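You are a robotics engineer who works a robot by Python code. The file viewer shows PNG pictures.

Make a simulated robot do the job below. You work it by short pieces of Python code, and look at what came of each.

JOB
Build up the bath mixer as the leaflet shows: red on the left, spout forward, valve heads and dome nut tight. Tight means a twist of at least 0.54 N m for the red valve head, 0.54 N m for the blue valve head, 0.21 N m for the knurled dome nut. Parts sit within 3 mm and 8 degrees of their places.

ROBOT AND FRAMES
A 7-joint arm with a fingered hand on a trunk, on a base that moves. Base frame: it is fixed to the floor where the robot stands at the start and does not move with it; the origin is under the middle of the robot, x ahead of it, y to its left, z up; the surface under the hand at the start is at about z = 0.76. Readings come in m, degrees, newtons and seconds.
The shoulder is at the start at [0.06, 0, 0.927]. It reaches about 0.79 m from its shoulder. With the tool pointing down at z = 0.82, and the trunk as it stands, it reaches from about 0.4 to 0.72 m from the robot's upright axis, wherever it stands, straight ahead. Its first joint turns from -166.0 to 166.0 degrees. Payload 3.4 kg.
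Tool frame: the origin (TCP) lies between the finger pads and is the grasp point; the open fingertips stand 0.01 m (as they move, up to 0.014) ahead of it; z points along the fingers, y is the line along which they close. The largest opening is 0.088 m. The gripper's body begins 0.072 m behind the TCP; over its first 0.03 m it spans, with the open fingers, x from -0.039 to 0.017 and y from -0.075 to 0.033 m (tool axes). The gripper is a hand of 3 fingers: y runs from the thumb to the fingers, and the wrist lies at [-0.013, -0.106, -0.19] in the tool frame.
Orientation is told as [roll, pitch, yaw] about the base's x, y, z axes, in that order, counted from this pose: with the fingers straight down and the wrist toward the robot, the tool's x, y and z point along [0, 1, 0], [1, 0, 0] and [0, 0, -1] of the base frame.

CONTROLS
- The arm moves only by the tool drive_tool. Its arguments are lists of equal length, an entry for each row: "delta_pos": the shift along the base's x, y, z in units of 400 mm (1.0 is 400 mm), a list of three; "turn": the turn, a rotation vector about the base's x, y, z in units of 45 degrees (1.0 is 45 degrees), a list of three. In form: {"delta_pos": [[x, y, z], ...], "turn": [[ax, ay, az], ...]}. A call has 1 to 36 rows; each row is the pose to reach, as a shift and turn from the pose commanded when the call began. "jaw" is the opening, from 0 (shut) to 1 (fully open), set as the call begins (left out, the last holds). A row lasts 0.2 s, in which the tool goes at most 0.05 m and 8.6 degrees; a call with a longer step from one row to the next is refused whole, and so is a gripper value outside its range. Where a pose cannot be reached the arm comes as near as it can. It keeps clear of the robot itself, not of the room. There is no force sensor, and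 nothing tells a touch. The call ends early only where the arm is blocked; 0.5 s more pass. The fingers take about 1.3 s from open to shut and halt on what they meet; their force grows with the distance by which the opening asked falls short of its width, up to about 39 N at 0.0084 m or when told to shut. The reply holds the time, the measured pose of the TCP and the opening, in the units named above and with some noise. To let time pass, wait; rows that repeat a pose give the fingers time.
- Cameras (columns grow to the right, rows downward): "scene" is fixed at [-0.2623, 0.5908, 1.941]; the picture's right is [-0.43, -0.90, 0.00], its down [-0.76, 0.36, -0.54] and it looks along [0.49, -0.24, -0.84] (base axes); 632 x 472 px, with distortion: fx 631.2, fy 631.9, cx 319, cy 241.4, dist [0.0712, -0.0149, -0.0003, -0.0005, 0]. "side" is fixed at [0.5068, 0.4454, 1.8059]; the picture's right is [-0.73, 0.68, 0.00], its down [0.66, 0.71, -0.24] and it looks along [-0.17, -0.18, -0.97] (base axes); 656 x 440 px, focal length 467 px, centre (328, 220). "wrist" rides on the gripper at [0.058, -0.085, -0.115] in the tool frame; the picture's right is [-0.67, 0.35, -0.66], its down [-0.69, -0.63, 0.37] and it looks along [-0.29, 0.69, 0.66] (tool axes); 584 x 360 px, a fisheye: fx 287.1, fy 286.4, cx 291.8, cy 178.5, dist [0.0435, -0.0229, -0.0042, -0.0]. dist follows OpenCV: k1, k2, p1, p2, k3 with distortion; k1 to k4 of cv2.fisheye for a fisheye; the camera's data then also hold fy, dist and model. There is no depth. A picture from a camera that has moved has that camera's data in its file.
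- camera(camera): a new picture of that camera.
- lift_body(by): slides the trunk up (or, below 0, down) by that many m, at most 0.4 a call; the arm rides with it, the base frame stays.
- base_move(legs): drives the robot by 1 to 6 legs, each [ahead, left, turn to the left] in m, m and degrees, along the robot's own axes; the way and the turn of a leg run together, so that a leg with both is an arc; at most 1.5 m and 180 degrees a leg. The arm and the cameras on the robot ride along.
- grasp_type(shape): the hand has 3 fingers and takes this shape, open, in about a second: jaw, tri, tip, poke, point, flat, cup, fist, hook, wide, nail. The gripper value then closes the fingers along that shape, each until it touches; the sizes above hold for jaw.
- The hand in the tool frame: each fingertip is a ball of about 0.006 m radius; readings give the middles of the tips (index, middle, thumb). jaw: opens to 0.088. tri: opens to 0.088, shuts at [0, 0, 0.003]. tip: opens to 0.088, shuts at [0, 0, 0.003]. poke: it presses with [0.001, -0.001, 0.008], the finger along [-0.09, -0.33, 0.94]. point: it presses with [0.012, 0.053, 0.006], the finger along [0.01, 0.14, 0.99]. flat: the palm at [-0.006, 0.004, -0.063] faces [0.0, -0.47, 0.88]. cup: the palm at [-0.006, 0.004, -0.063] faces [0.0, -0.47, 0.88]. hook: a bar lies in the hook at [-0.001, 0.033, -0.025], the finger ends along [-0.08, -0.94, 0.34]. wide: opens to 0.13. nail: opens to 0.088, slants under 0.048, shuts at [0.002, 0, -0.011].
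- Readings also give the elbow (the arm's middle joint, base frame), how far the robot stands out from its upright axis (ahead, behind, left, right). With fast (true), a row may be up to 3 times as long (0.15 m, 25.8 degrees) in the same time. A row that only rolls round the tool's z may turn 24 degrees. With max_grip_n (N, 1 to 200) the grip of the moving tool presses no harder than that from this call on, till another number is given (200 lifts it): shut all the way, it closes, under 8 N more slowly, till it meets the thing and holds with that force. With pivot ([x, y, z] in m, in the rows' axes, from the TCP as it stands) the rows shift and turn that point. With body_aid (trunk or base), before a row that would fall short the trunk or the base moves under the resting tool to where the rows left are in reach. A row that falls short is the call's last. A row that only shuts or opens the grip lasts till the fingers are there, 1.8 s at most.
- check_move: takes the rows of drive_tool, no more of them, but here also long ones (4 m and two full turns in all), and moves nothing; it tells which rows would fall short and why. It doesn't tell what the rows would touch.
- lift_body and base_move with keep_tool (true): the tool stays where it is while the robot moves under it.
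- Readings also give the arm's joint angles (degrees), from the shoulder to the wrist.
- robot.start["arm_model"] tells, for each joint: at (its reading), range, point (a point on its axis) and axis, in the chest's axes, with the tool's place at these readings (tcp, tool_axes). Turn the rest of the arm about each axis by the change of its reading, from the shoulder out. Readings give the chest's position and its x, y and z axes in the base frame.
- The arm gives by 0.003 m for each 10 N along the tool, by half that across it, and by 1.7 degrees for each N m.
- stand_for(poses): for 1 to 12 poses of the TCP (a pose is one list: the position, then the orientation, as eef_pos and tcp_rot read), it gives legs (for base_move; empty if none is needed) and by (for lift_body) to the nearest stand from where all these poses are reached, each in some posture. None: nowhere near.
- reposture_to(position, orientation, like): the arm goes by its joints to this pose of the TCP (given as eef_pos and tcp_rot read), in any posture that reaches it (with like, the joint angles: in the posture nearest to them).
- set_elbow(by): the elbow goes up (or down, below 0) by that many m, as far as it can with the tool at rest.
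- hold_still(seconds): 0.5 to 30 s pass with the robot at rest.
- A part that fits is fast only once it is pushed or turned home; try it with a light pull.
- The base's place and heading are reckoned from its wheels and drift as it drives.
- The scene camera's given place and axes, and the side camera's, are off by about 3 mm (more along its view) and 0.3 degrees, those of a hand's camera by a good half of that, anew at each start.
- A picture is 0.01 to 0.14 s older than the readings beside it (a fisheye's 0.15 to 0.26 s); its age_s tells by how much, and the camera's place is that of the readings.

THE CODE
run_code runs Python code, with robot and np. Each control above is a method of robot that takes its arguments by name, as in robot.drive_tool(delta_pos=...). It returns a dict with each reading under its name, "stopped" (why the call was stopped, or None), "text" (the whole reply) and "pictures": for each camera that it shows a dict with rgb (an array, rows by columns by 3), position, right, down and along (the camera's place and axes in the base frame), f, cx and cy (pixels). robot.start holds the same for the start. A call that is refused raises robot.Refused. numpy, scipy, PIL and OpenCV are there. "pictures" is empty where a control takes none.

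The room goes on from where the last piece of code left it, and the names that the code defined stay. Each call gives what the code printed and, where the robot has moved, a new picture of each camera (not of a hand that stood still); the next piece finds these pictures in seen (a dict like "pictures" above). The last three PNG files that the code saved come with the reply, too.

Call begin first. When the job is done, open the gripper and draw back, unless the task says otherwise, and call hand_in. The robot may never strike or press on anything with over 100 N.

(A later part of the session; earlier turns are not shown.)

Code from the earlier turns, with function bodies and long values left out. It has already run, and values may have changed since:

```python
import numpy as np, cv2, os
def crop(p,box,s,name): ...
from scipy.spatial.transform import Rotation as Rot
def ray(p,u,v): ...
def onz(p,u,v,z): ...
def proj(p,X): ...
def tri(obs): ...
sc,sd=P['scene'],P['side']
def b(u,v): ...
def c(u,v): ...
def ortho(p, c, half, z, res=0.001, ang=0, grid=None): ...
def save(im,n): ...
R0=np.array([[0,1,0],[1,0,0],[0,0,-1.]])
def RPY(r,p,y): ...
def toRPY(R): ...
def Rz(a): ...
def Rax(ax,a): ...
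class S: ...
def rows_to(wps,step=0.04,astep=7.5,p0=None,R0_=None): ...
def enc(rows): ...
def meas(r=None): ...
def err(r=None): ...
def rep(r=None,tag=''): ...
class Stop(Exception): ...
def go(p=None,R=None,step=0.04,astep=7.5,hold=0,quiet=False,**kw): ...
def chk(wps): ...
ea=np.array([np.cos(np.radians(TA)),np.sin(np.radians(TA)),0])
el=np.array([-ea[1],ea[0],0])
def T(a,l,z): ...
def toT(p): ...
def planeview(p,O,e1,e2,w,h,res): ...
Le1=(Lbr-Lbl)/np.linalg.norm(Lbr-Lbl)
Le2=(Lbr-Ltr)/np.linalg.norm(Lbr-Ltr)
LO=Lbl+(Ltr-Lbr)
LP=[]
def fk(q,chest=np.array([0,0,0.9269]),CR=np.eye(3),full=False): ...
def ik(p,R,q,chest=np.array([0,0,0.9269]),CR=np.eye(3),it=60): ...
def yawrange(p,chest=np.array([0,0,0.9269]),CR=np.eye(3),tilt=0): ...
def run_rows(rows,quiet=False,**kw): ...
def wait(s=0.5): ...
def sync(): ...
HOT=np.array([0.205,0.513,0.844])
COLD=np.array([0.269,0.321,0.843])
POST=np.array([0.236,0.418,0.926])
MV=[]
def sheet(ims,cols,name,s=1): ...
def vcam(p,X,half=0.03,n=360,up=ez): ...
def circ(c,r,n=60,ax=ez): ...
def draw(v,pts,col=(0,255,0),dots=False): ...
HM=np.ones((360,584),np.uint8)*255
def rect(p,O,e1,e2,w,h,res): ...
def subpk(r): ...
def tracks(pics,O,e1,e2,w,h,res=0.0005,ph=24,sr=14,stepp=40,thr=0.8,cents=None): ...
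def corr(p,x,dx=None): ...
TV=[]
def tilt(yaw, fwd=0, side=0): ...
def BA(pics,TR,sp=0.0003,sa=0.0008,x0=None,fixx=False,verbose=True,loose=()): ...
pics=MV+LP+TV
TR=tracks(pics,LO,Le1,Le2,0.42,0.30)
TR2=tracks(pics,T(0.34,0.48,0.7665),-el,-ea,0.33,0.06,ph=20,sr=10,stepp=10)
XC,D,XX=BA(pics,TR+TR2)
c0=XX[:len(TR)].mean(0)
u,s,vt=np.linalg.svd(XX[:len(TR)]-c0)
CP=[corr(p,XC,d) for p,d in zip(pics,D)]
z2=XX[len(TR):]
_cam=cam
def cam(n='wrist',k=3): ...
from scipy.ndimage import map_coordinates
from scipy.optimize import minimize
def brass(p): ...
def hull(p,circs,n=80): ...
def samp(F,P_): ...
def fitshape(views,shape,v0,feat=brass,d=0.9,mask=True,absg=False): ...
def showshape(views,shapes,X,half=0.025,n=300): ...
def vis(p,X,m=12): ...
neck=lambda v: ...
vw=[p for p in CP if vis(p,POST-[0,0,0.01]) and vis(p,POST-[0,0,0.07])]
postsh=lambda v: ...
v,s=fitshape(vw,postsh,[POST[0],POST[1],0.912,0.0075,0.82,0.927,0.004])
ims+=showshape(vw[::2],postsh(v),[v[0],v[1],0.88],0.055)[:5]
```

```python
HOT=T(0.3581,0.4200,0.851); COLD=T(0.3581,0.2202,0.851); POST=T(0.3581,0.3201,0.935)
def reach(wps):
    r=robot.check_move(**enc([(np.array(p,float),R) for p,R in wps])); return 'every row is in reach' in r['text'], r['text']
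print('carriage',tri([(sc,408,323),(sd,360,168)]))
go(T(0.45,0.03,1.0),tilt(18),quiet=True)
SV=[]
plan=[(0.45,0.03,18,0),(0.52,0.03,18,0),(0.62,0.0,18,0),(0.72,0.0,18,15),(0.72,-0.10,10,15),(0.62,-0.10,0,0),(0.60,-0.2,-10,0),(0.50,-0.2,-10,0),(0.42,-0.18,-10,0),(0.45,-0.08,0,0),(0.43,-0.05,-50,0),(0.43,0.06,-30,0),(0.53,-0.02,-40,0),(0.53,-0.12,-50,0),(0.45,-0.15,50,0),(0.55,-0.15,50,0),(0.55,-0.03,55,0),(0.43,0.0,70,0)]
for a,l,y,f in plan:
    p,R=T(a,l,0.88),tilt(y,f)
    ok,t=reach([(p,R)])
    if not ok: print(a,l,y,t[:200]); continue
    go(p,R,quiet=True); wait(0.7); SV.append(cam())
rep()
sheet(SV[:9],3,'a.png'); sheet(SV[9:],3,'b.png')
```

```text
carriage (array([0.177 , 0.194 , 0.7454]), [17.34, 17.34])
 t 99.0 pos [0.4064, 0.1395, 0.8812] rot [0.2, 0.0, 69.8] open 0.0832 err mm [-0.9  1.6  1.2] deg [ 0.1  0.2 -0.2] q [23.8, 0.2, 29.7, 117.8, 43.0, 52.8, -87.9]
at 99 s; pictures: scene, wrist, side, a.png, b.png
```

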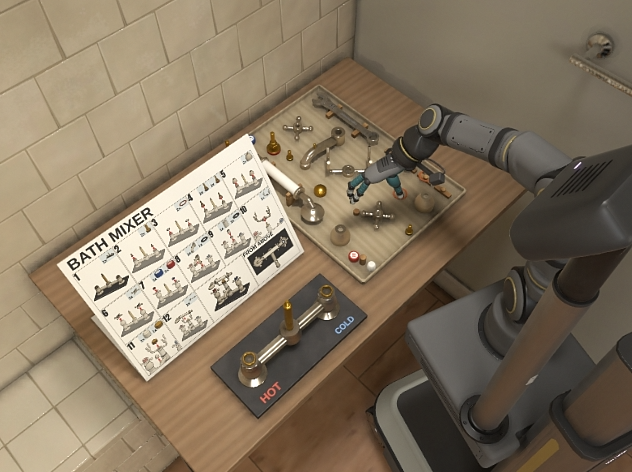

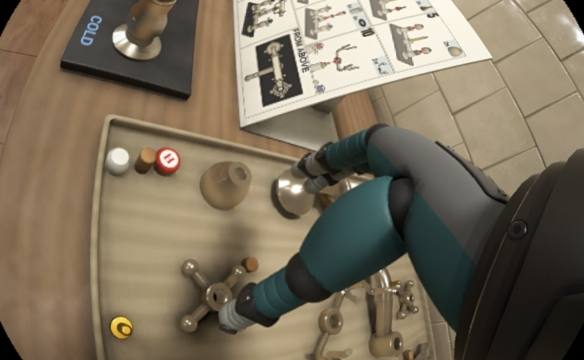

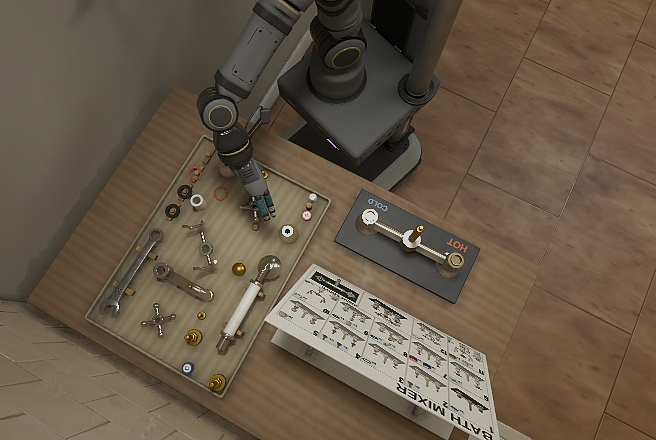

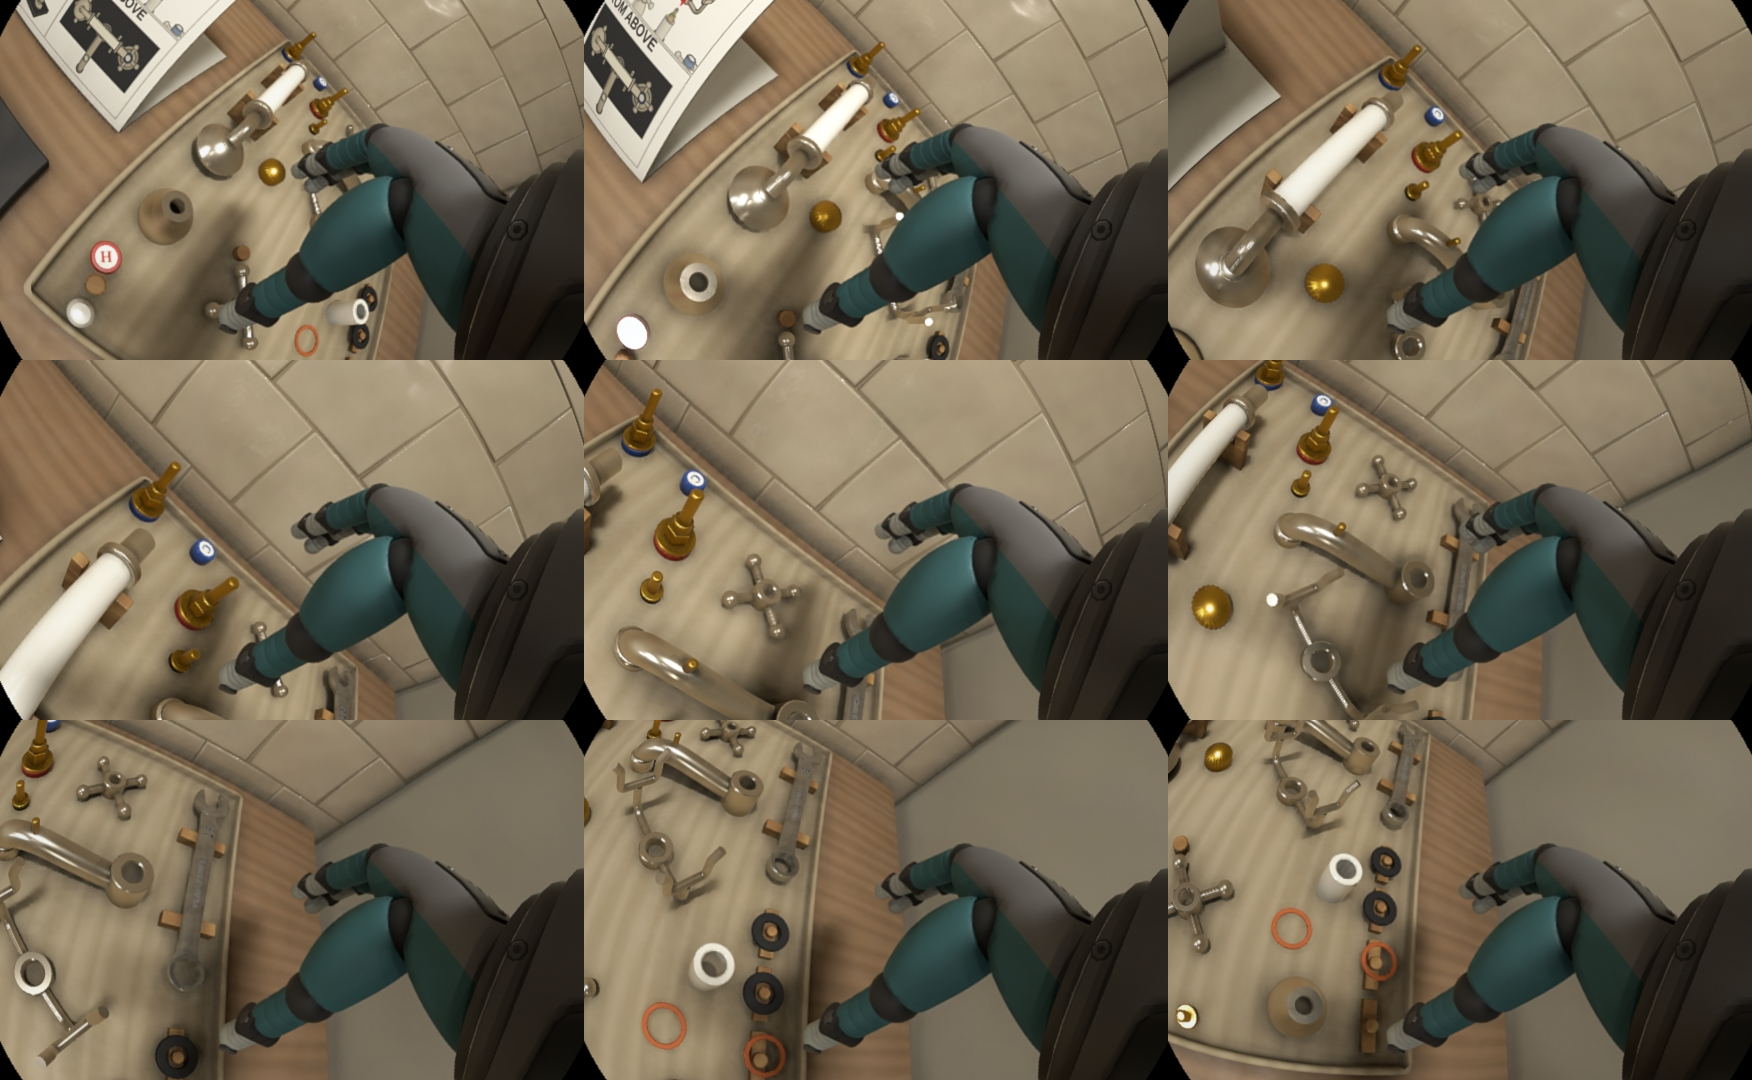

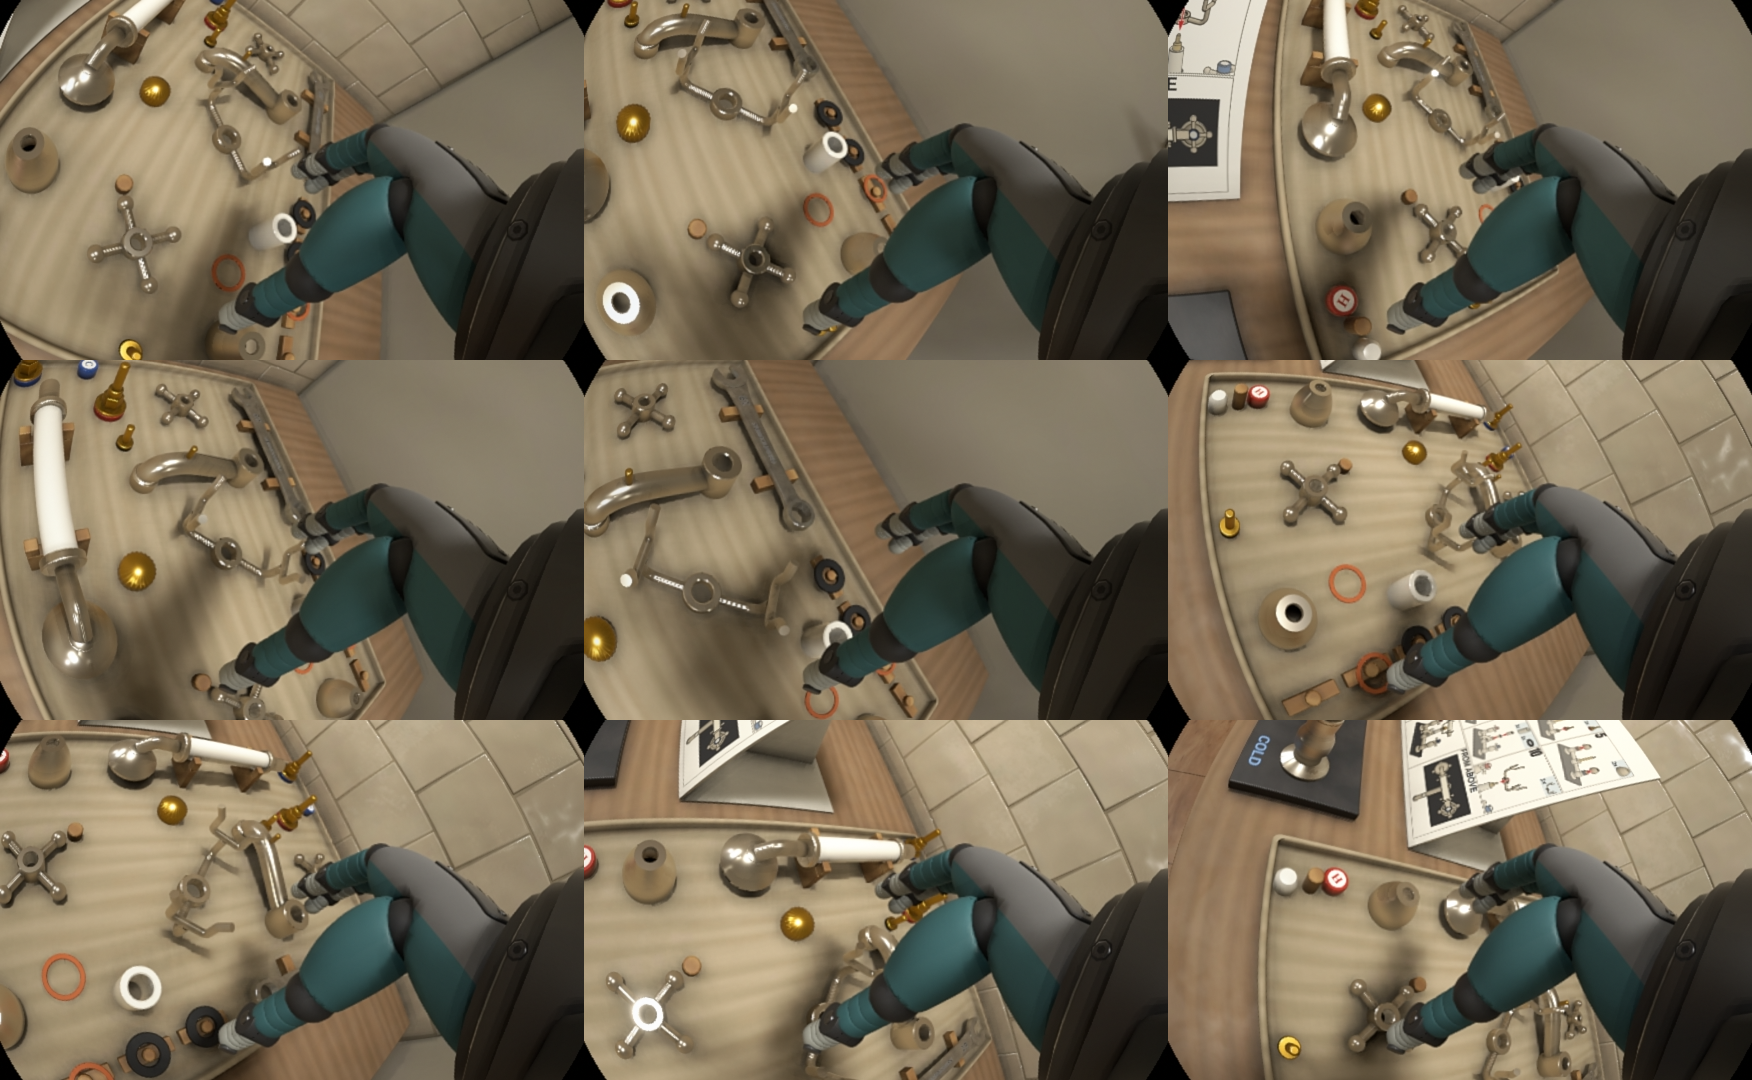

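```python
def best(views,X,n=4,m=10):
    vw=[p for p in views if vis(p,X,m)]
    vw.sort(key=lambda p:np.linalg.norm(p['position']-X))
    if len(vw)<=n: return vw
    out=[vw[0]]; dm=np.linalg.norm(vw[0]['position']-X)
    def dr(p): d=p['position']-X; return d/np.linalg.norm(d)
    while len(out)<n:
        c_=[p for p in vw if not any(p is o for o in out)]
        out.append(max(c_,key=lambda p:min(np.linalg.norm(dr(p)-dr(o)) for o in out)*(dm/np.linalg.norm(p['position']-X))**2))
    return out
def W(x,y,z): return np.array([x,y,z])
IT=dict(j1=W(0.360,0.070,0.775),j2=W(0.678,0.22,0.775),ring1=W(0.456,0.030,0.765),ring2=W(0.481,-0.046,0.775),bw1=W(0.526,-0.028,0.775),bw2=W(0.577,-0.011,0.775),
 vr=W(0.721,0.247,0.79),vb=W(0.744,0.352,0.79),s1=W(0.414,0.217,0.785),s2=W(0.414,0.003,0.785),h1=W(0.431,0.113,0.775),h2=W(0.753,0.164,0.775),red=W(0.358,0.213,0.77),blue=W(0.769,0.286,0.77),
 knob=W(0.317,0.19,0.772),dome=W(0.552,0.201,0.772),sleeve=W(0.518,0.026,0.785),spout=W(0.674,0.093,0.785),cradle=W(0.5755,0.115,0.772))
def gallery(names,half,name,n=260,k=5,views=None):
    ims=[]
    for nme in names:
        vs=[vcam(p,IT[nme],half,n)['rgb'] for p in best(views or SV,IT[nme],k)]
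        vs+=[np.zeros((n,n,3),np.uint8)]*(k-len(vs)); cv2.putText(vs[0],nme,(4,16),0,0.6,(0,255,255),1); ims+=vs
    sheet(ims,k,name)
gallery(['j1','j2','ring1','ring2','bw1','bw2'],0.03,'a.png')
gallery(['vr','vb','s1','s2','h1','h2'],0.048,'b.png')
gallery(['red','blue','knob','dome','sleeve'],0.03,'c.png')
```

```text
at 99 s; pictures: a.png, b.png, c.png
```

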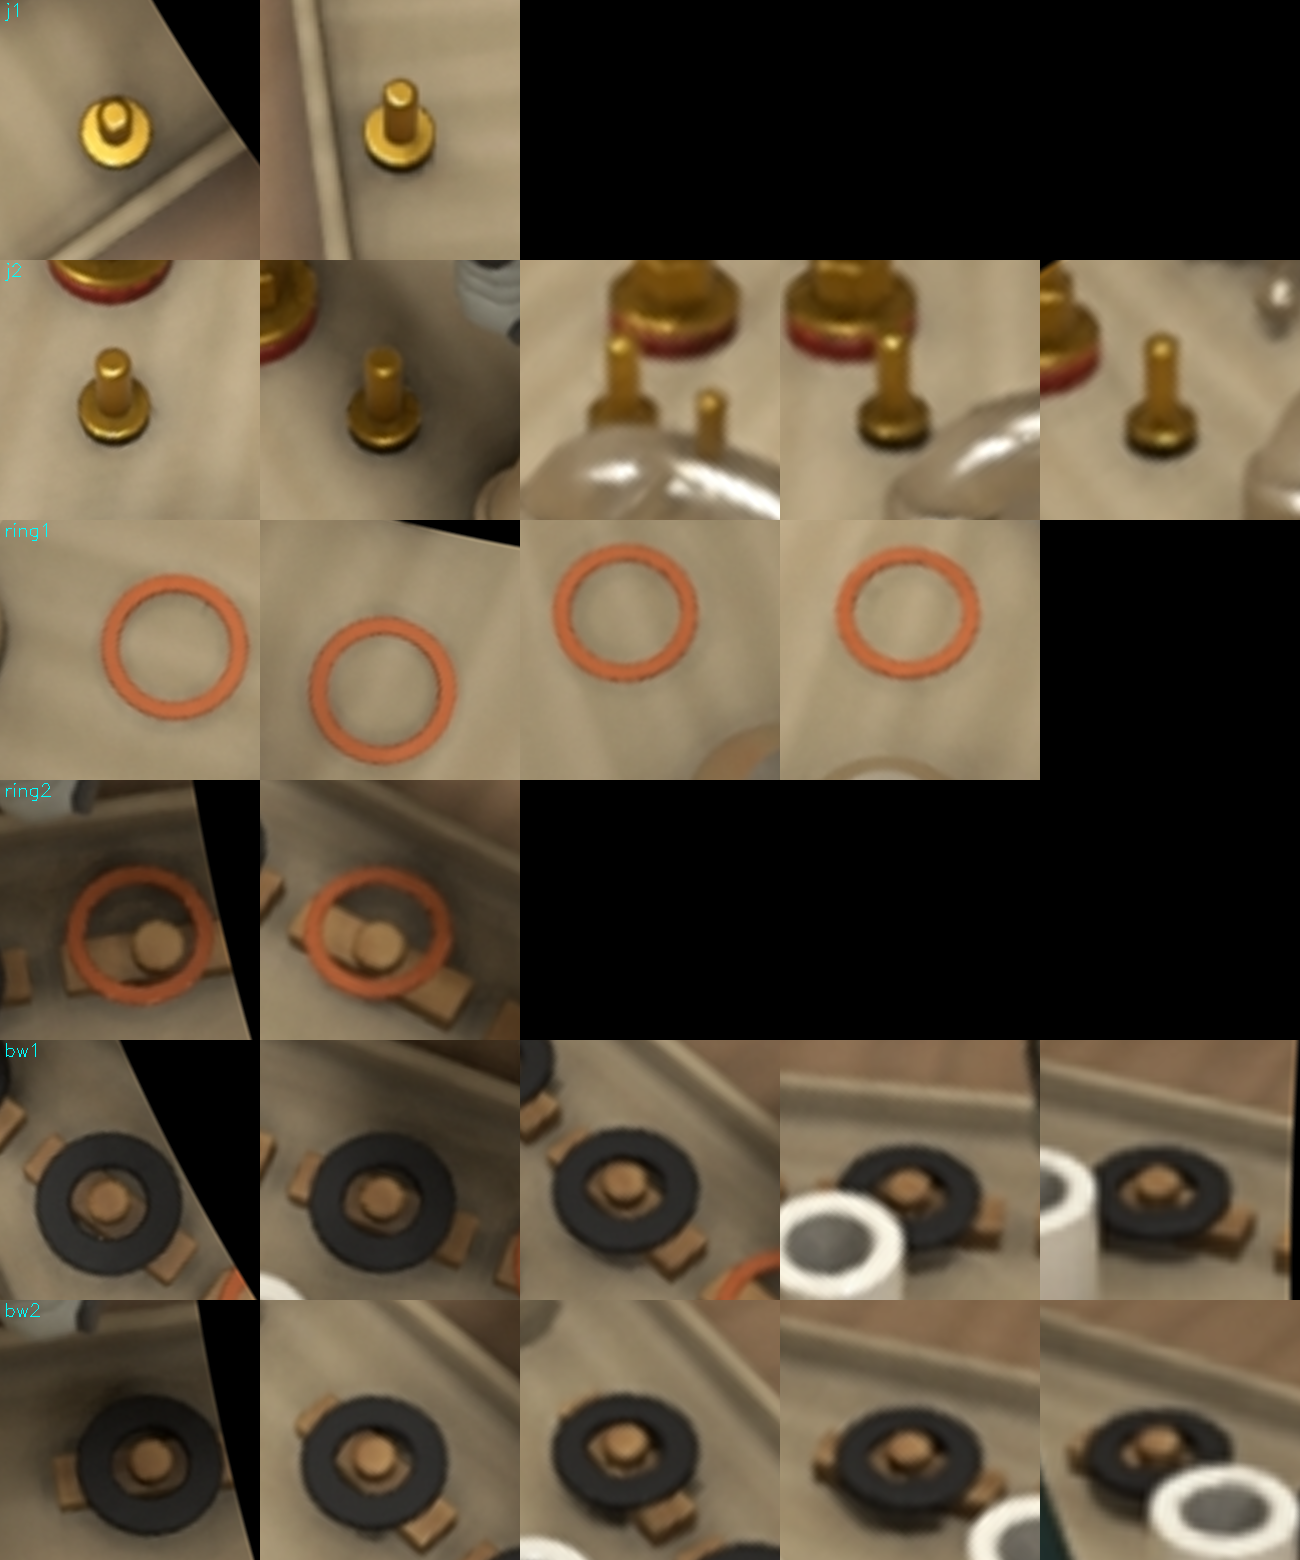

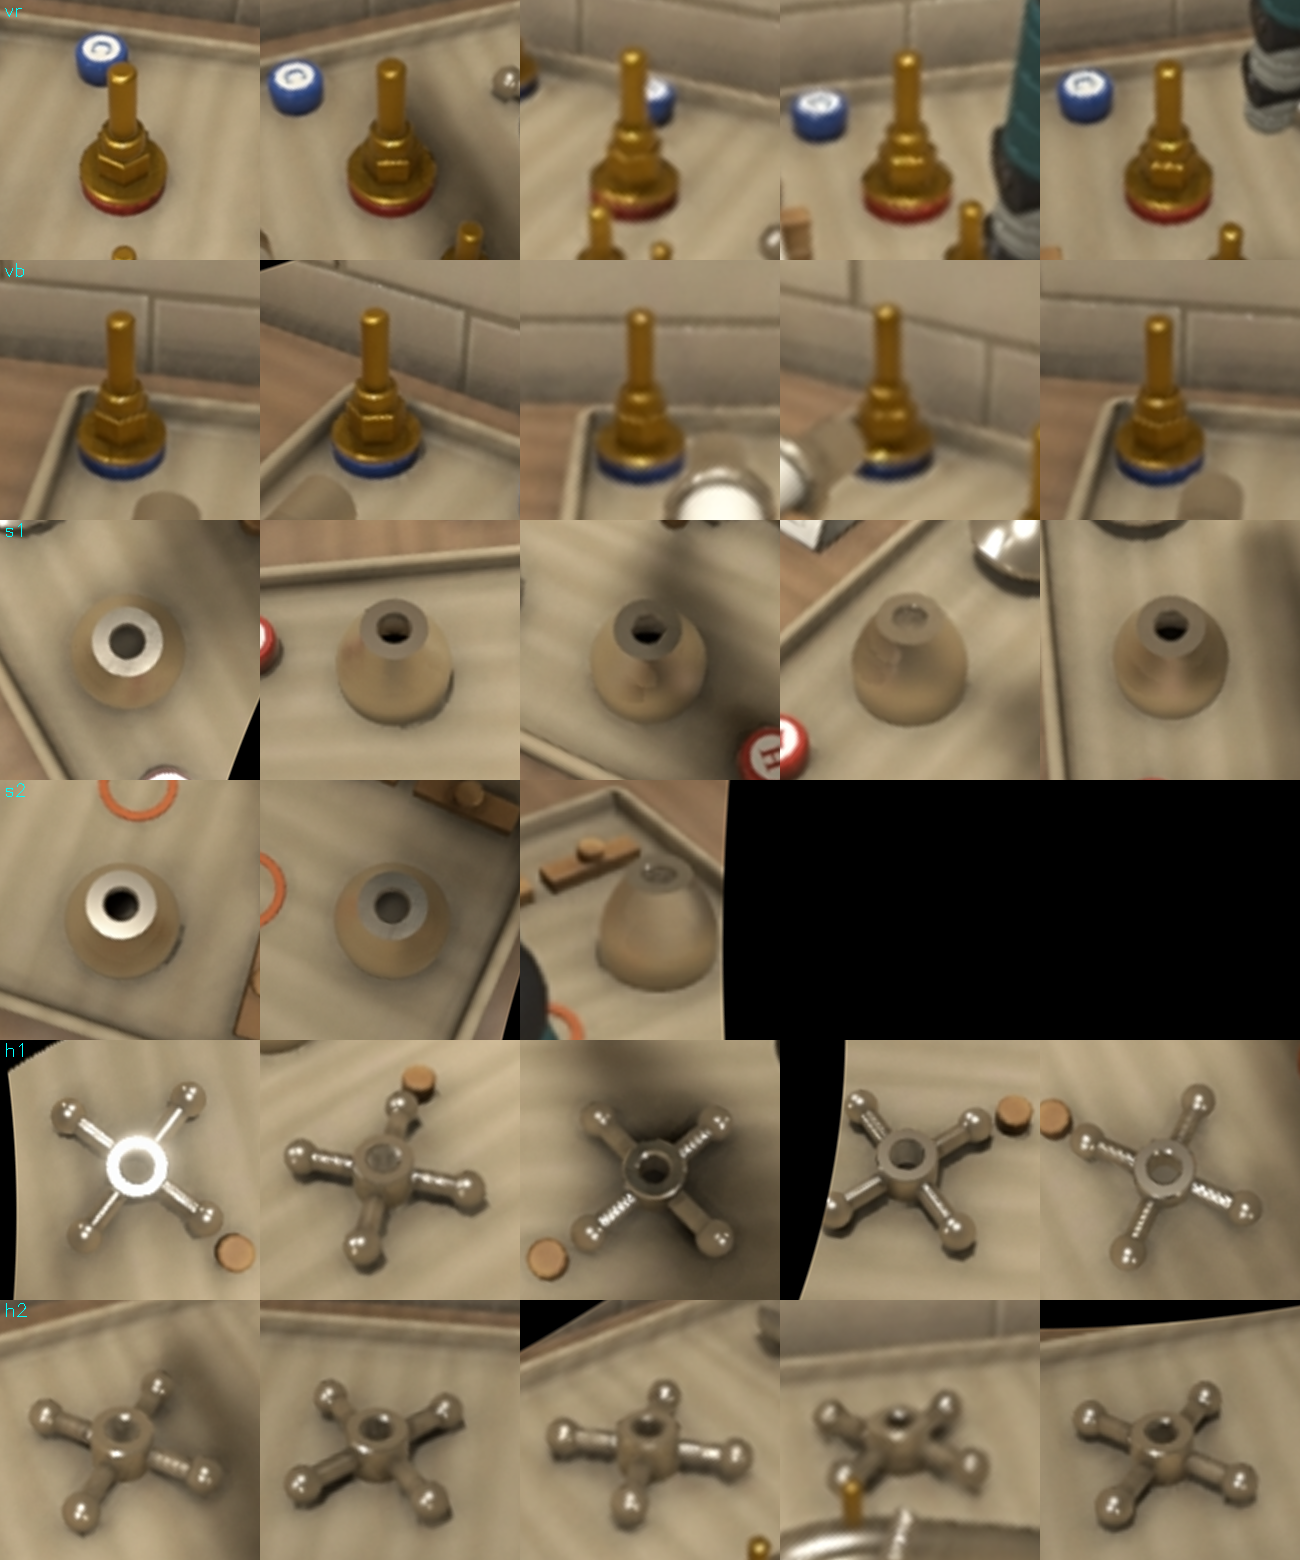

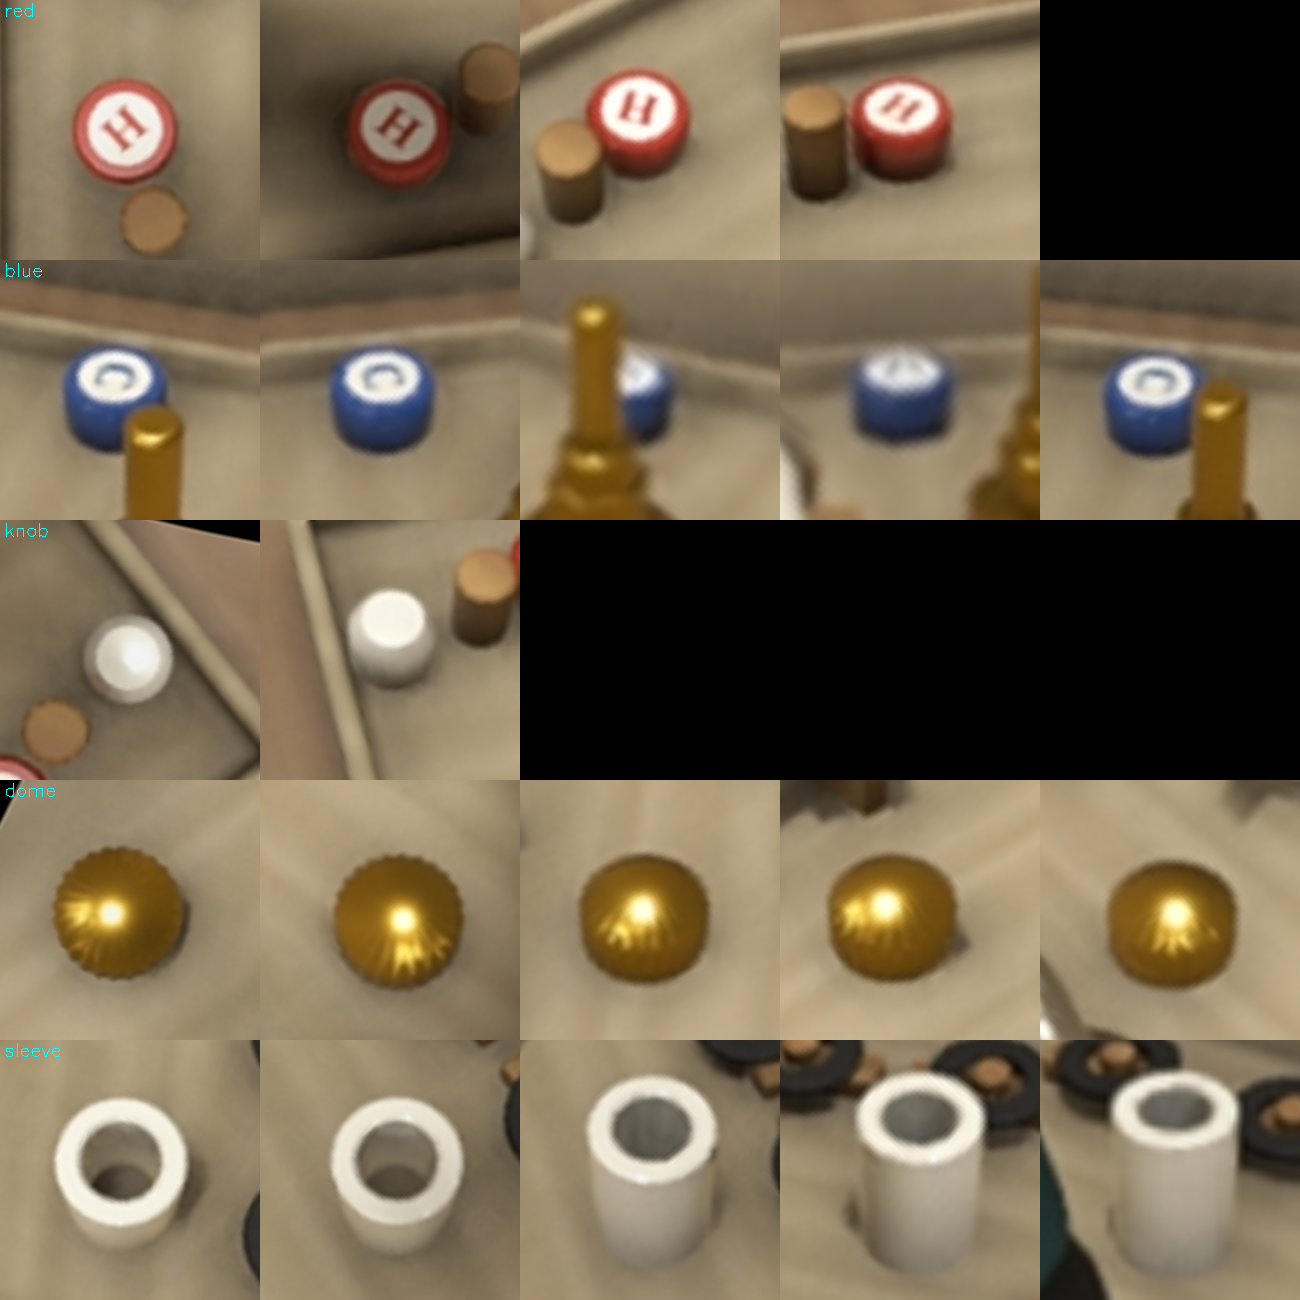

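```python
def F_(p): return p['rgb'].astype(np.float32)
def orange(p): a=F_(p); return (a[...,0]-a[...,1])/(a[...,0]+10)
def dark(p): a=F_(p); return -np.log(a.mean(2)+10)
def white(p): a=F_(p); return a[...,2]/(a[...,0]+10)
def bluef(p): a=F_(p); return (a[...,2]-a[...,0])/(a[...,2]+a[...,0]+10)
def cyl(x,y,z0,z1,r): return [((x,y,z0),r),((x,y,z1),r)]
FIT={}; ims=[]
def dofit(nme,shape,v0,feat,half=0.025,views=None,k=4,m=6,nv=8,show=True,**kw):
    X=np.array([v0[0],v0[1],IT[nme][2]])
    vw=best(views or SV,X,nv,m)
    v,s=fitshape(vw,shape,v0,feat,**kw); FIT[nme]=v
    print(nme,len(vw),np.round(v*1000,1),'T',np.round(toT([v[0],v[1],0])[:2]*1000,1),'score %.2f'%s)
    IT[nme]=np.array([v[0],v[1],IT[nme][2]])
    if show:
        vs=[q['rgb'] for q in showshape(vw[:k],shape(v),IT[nme],half,200)]; vs+=[np.zeros((200,200,3),np.uint8)]*(k-len(vs)); ims.extend(vs)
    return v
p=best(SV,IT['ring1'])[0]; v=vcam(p,IT['ring1'],0.03,260); X=onz(v,175,127,0.765); print(X)
dofit('ring1',lambda v:[cyl(v[0],v[1],v[2],v[2]-0.002,v[3])],[X[0],X[1],0.765,0.0168],orange)
dofit('ring2',lambda v:[cyl(v[0],v[1],v[2],v[2]-0.002,v[3])],[0.481,-0.046,0.770,0.0168],orange)
dofit('bw1',lambda v:[cyl(v[0],v[1],v[2],v[2]-0.003,v[3])],[0.526,-0.028,0.771,0.0168],dark)
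dofit('bw2',lambda v:[cyl(v[0],v[1],v[2],v[2]-0.003,v[3])],[0.577,-0.011,0.771,0.0168],dark)
jsh=lambda v:[cyl(v[0],v[1],v[2],v[2]-0.002,v[3]),cyl(v[0],v[1],v[4],v[2]+0.002,v[5])]
dofit('j1',jsh,[0.360,0.070,0.769,0.008,0.789,0.004],brass)
dofit('j2',jsh,[0.678,0.22,0.769,0.008,0.789,0.004],brass)
dofit('red',lambda v:[cyl(v[0],v[1],v[2],v[3],v[4])],[0.358,0.213,0.776,0.763,0.012],orange)
dofit('blue',lambda v:[cyl(v[0],v[1],v[2],v[3],v[4])],[0.769,0.289,0.776,0.763,0.012],bluef)
dofit('sleeve',lambda v:[cyl(v[0],v[1],v[2],v[3],v[4])],[0.518,0.026,0.803,0.763,0.0145],white,0.03)
dofit('dome',lambda v:[[((v[0],v[1],v[2]),v[4]),((v[0],v[1],v[3]),v[4]),((v[0],v[1],v[5]),v[4]*0.5)]],[0.552,0.201,0.763,0.775,0.015,0.781],brass)
sheet(ims,8,'a.png')
```

```text
[0.4641 0.0365 0.765 ]
ring1 7 [464.3  35.8 766.8  16.8] T [ 451.3 -114.9] score 0.15
ring2 2 [478.1 -40.3 777.2  17. ] T [ 439.9 -191.4] score 0.16
bw1 5 [522.3 -19.9 776.4  16.5] T [ 488.3 -186.3] score 0.44
bw2 6 [574.2  -8.  774.4  13.5] T [ 541.4 -191.7] score 0.22
j1 2 [361.8  73.  766.8   9.  789.5   3.8] T [366.1 -46.9] score 0.53
j2 8 [674.7 222.7 767.8   8.5 790.9   3.3] T [710.5  -5.3] score 0.40
red 4 [356.1 214.2 776.7 768.6  11.7] T [406.   88.7] score 0.18
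blue 8 [764.7 287.6 777.3 764.8  11. ] T [816.5  27.2] score 0.15
sleeve 5 [514.9  26.3 805.9 768.3  13.7] T [ 496.1 -140.2] score 0.09
dome 8 [548.9 201.4 765.2 776.6  14.1 781.4] T [584.5  14.8] score 0.25
at 99 s; pictures: a.png
```

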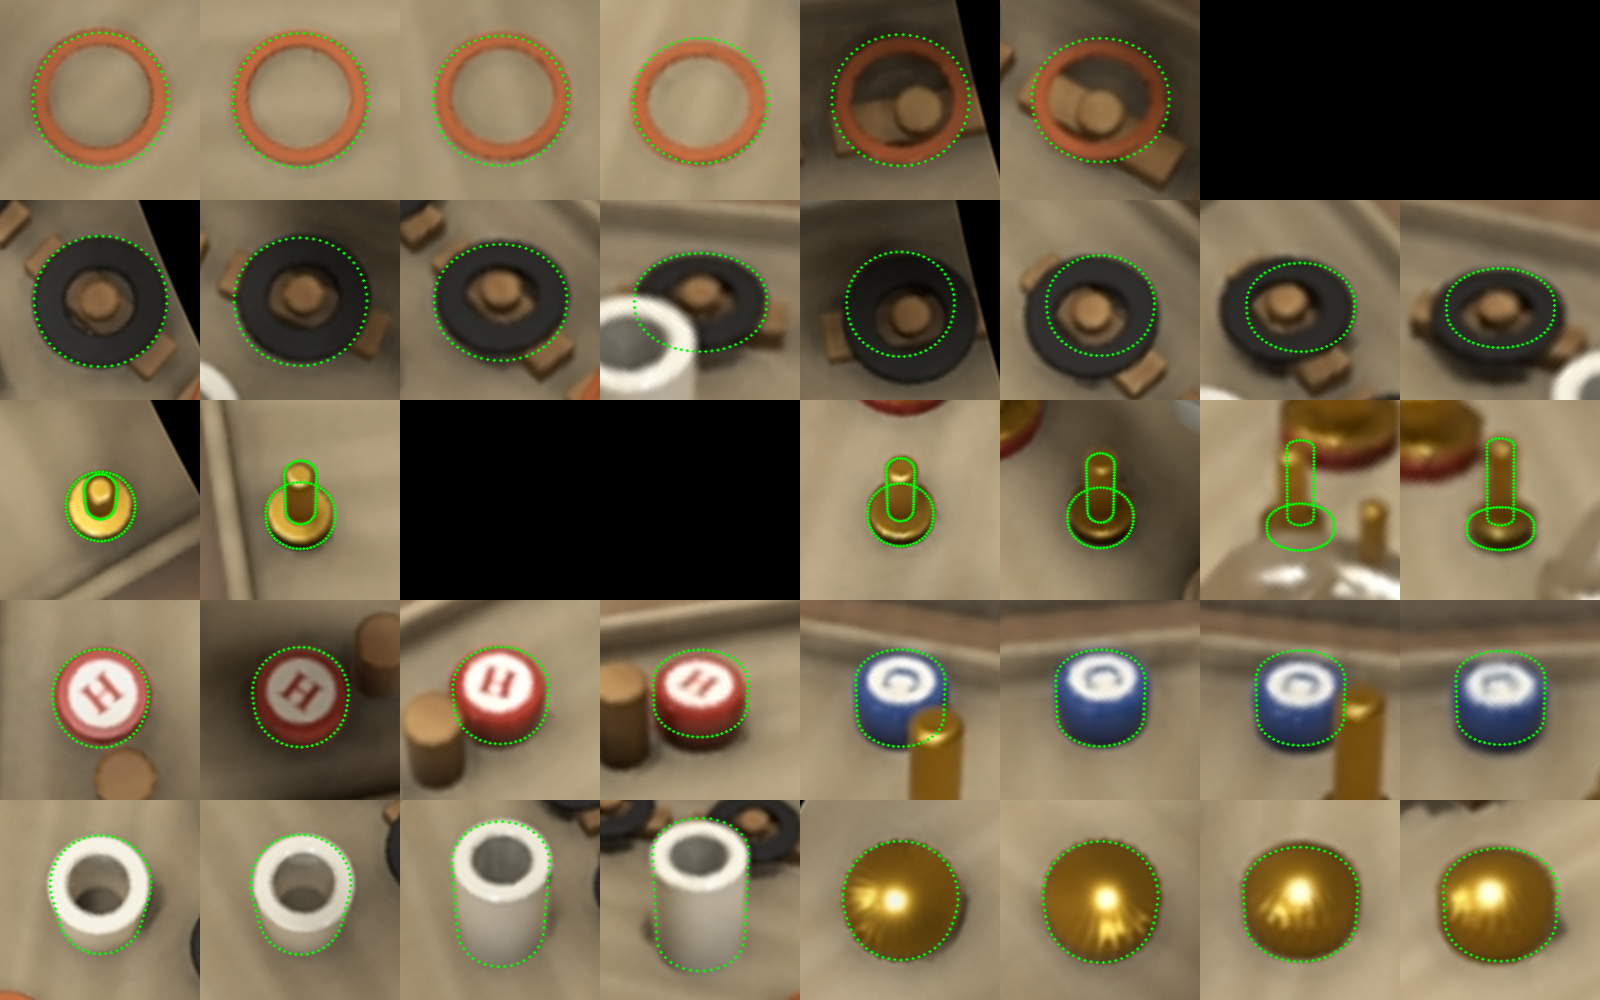

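```python
dofit('bw2',lambda v:[cyl(v[0],v[1],v[2],v[2]-0.003,v[3])],[0.571,-0.005,0.776,0.0168],dark,show=False)
go(T(0.45,0.0,0.92),tilt(18),quiet=True)
def grip(j,n=None,hold=1,quiet=True):
    kw=dict(jaw=float(j)); 
    if n is not None: kw['max_grip_n']=n
    return run_rows([(S.p,S.R)]*hold,quiet,**kw)
def shape(s):
    S.last=robot.grasp_type(shape=s); return S.last
HP={}; ims=[]
for s in ('jaw','tri','tip','nail'):
    shape(s)
    for j in (0.7,0.5,0.38,0.25,0.1):
        r=grip(j); r=wait(0.5); print(s,j,r['opening'],(np.array(r['fingertips'])*1000).round(1).tolist())
        p=cam(k=1); HP[s,j]=p
        if j in (0.5,0.25,0.1):
            v=vcam(p,meas()[0],0.05,330)
            for t in r['fingertips']:
                X=meas()[0]+meas()[1]@np.array(t); draw(v,circ(X,0.006,30,v['along']))
            cv2.putText(v['rgb'],'%s %.2f'%(s,j),(4,16),0,0.6,(0,255,255),1); ims.append(v)
shape('jaw')
sheet([ims[i*3+k] for k in range(3) for i in range(4)],4,'a.png')
```

```text
bw2 6 [571.8  -4.2 774.7  16.8] T [ 540.3 -187.3] score 0.42
jaw 0.7 0.0618 [[4.9, 37.3, 2.7], [-9.3, 35.7, 3.0], [-0.9, -36.5, 3.1]]
jaw 0.5 0.0432 [[4.9, 28.4, 2.6], [-9.4, 27.8, 2.9], [0.3, -28.9, 3.1]]
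jaw 0.38 0.033 [[4.2, 22.5, 2.5], [-8.5, 21.7, 2.4], [0.3, -22.4, 3.5]]
jaw 0.25 0.0218 [[5.1, 17.2, 4.6], [-9.1, 17.7, 2.6], [0.3, -16.9, 2.0]]
jaw 0.1 0.0098 [[5.0, 9.6, 2.5], [-8.8, 9.8, 4.3], [0.3, -9.7, 1.1]]
tri 0.7 0.0626 [[7.8, 36.2, 3.8], [-7.0, 36.6, 2.8], [-0.5, -37.9, 2.5]]
tri 0.5 0.0431 [[7.5, 28.5, 3.7], [-6.0, 27.4, 3.0], [0.2, -27.5, 3.2]]
tri 0.38 0.033 [[7.1, 22.5, 3.3], [-6.7, 22.7, 3.3], [-0.7, -23.2, 2.5]]
tri 0.25 0.0242 [[7.0, 16.8, 2.8], [-7.1, 16.7, 3.5], [-0.3, -17.9, 2.2]]
tri 0.1 0.0081 [[6.4, 10.0, 3.1], [-6.6, 10.5, 4.9], [0.0, -11.6, 2.2]]
tip 0.7 0.0596 [[-0.7, 36.7, 3.7], [-7.5, -2.8, -39.0], [-0.1, -38.0, 1.1]]
tip 0.5 0.0434 [[0.1, 28.9, 2.7], [-8.2, -3.2, -39.9], [-0.6, -29.5, 1.6]]
tip 0.38 0.0332 [[0.1, 22.8, 4.2], [-8.0, -3.2, -39.2], [1.1, -22.8, 2.4]]
tip 0.25 0.0219 [[-0.2, 16.6, 3.4], [-7.0, -3.3, -39.3], [0.3, -18.5, 2.4]]
tip 0.1 0.0088 [[1.2, 10.0, 3.5], [-6.8, -3.3, -40.9], [-0.5, -10.8, 3.1]]
nail 0.7 0.0619 [[0.0, 35.8, -3.2], [-8.0, -2.1, -39.1], [0.3, -37.6, -3.1]]
nail 0.5 0.0448 [[-0.4, 28.5, -10.7], [-7.6, -3.5, -40.1], [0.2, -28.4, -11.1]]
nail 0.38 0.0336 [[1.6, 23.5, -9.9], [-7.6, -3.5, -40.1], [1.2, -24.6, -11.7]]
nail 0.25 0.0215 [[2.2, 17.2, -9.9], [-7.2, -2.8, -39.8], [2.4, -17.6, -12.5]]
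nail 0.1 0.0083 [[3.7, 9.8, -10.6], [-7.2, -2.8, -39.8], [2.2, -11.3, -10.7]]
at 140 s; pictures: scene, wrist, side, a.png
```

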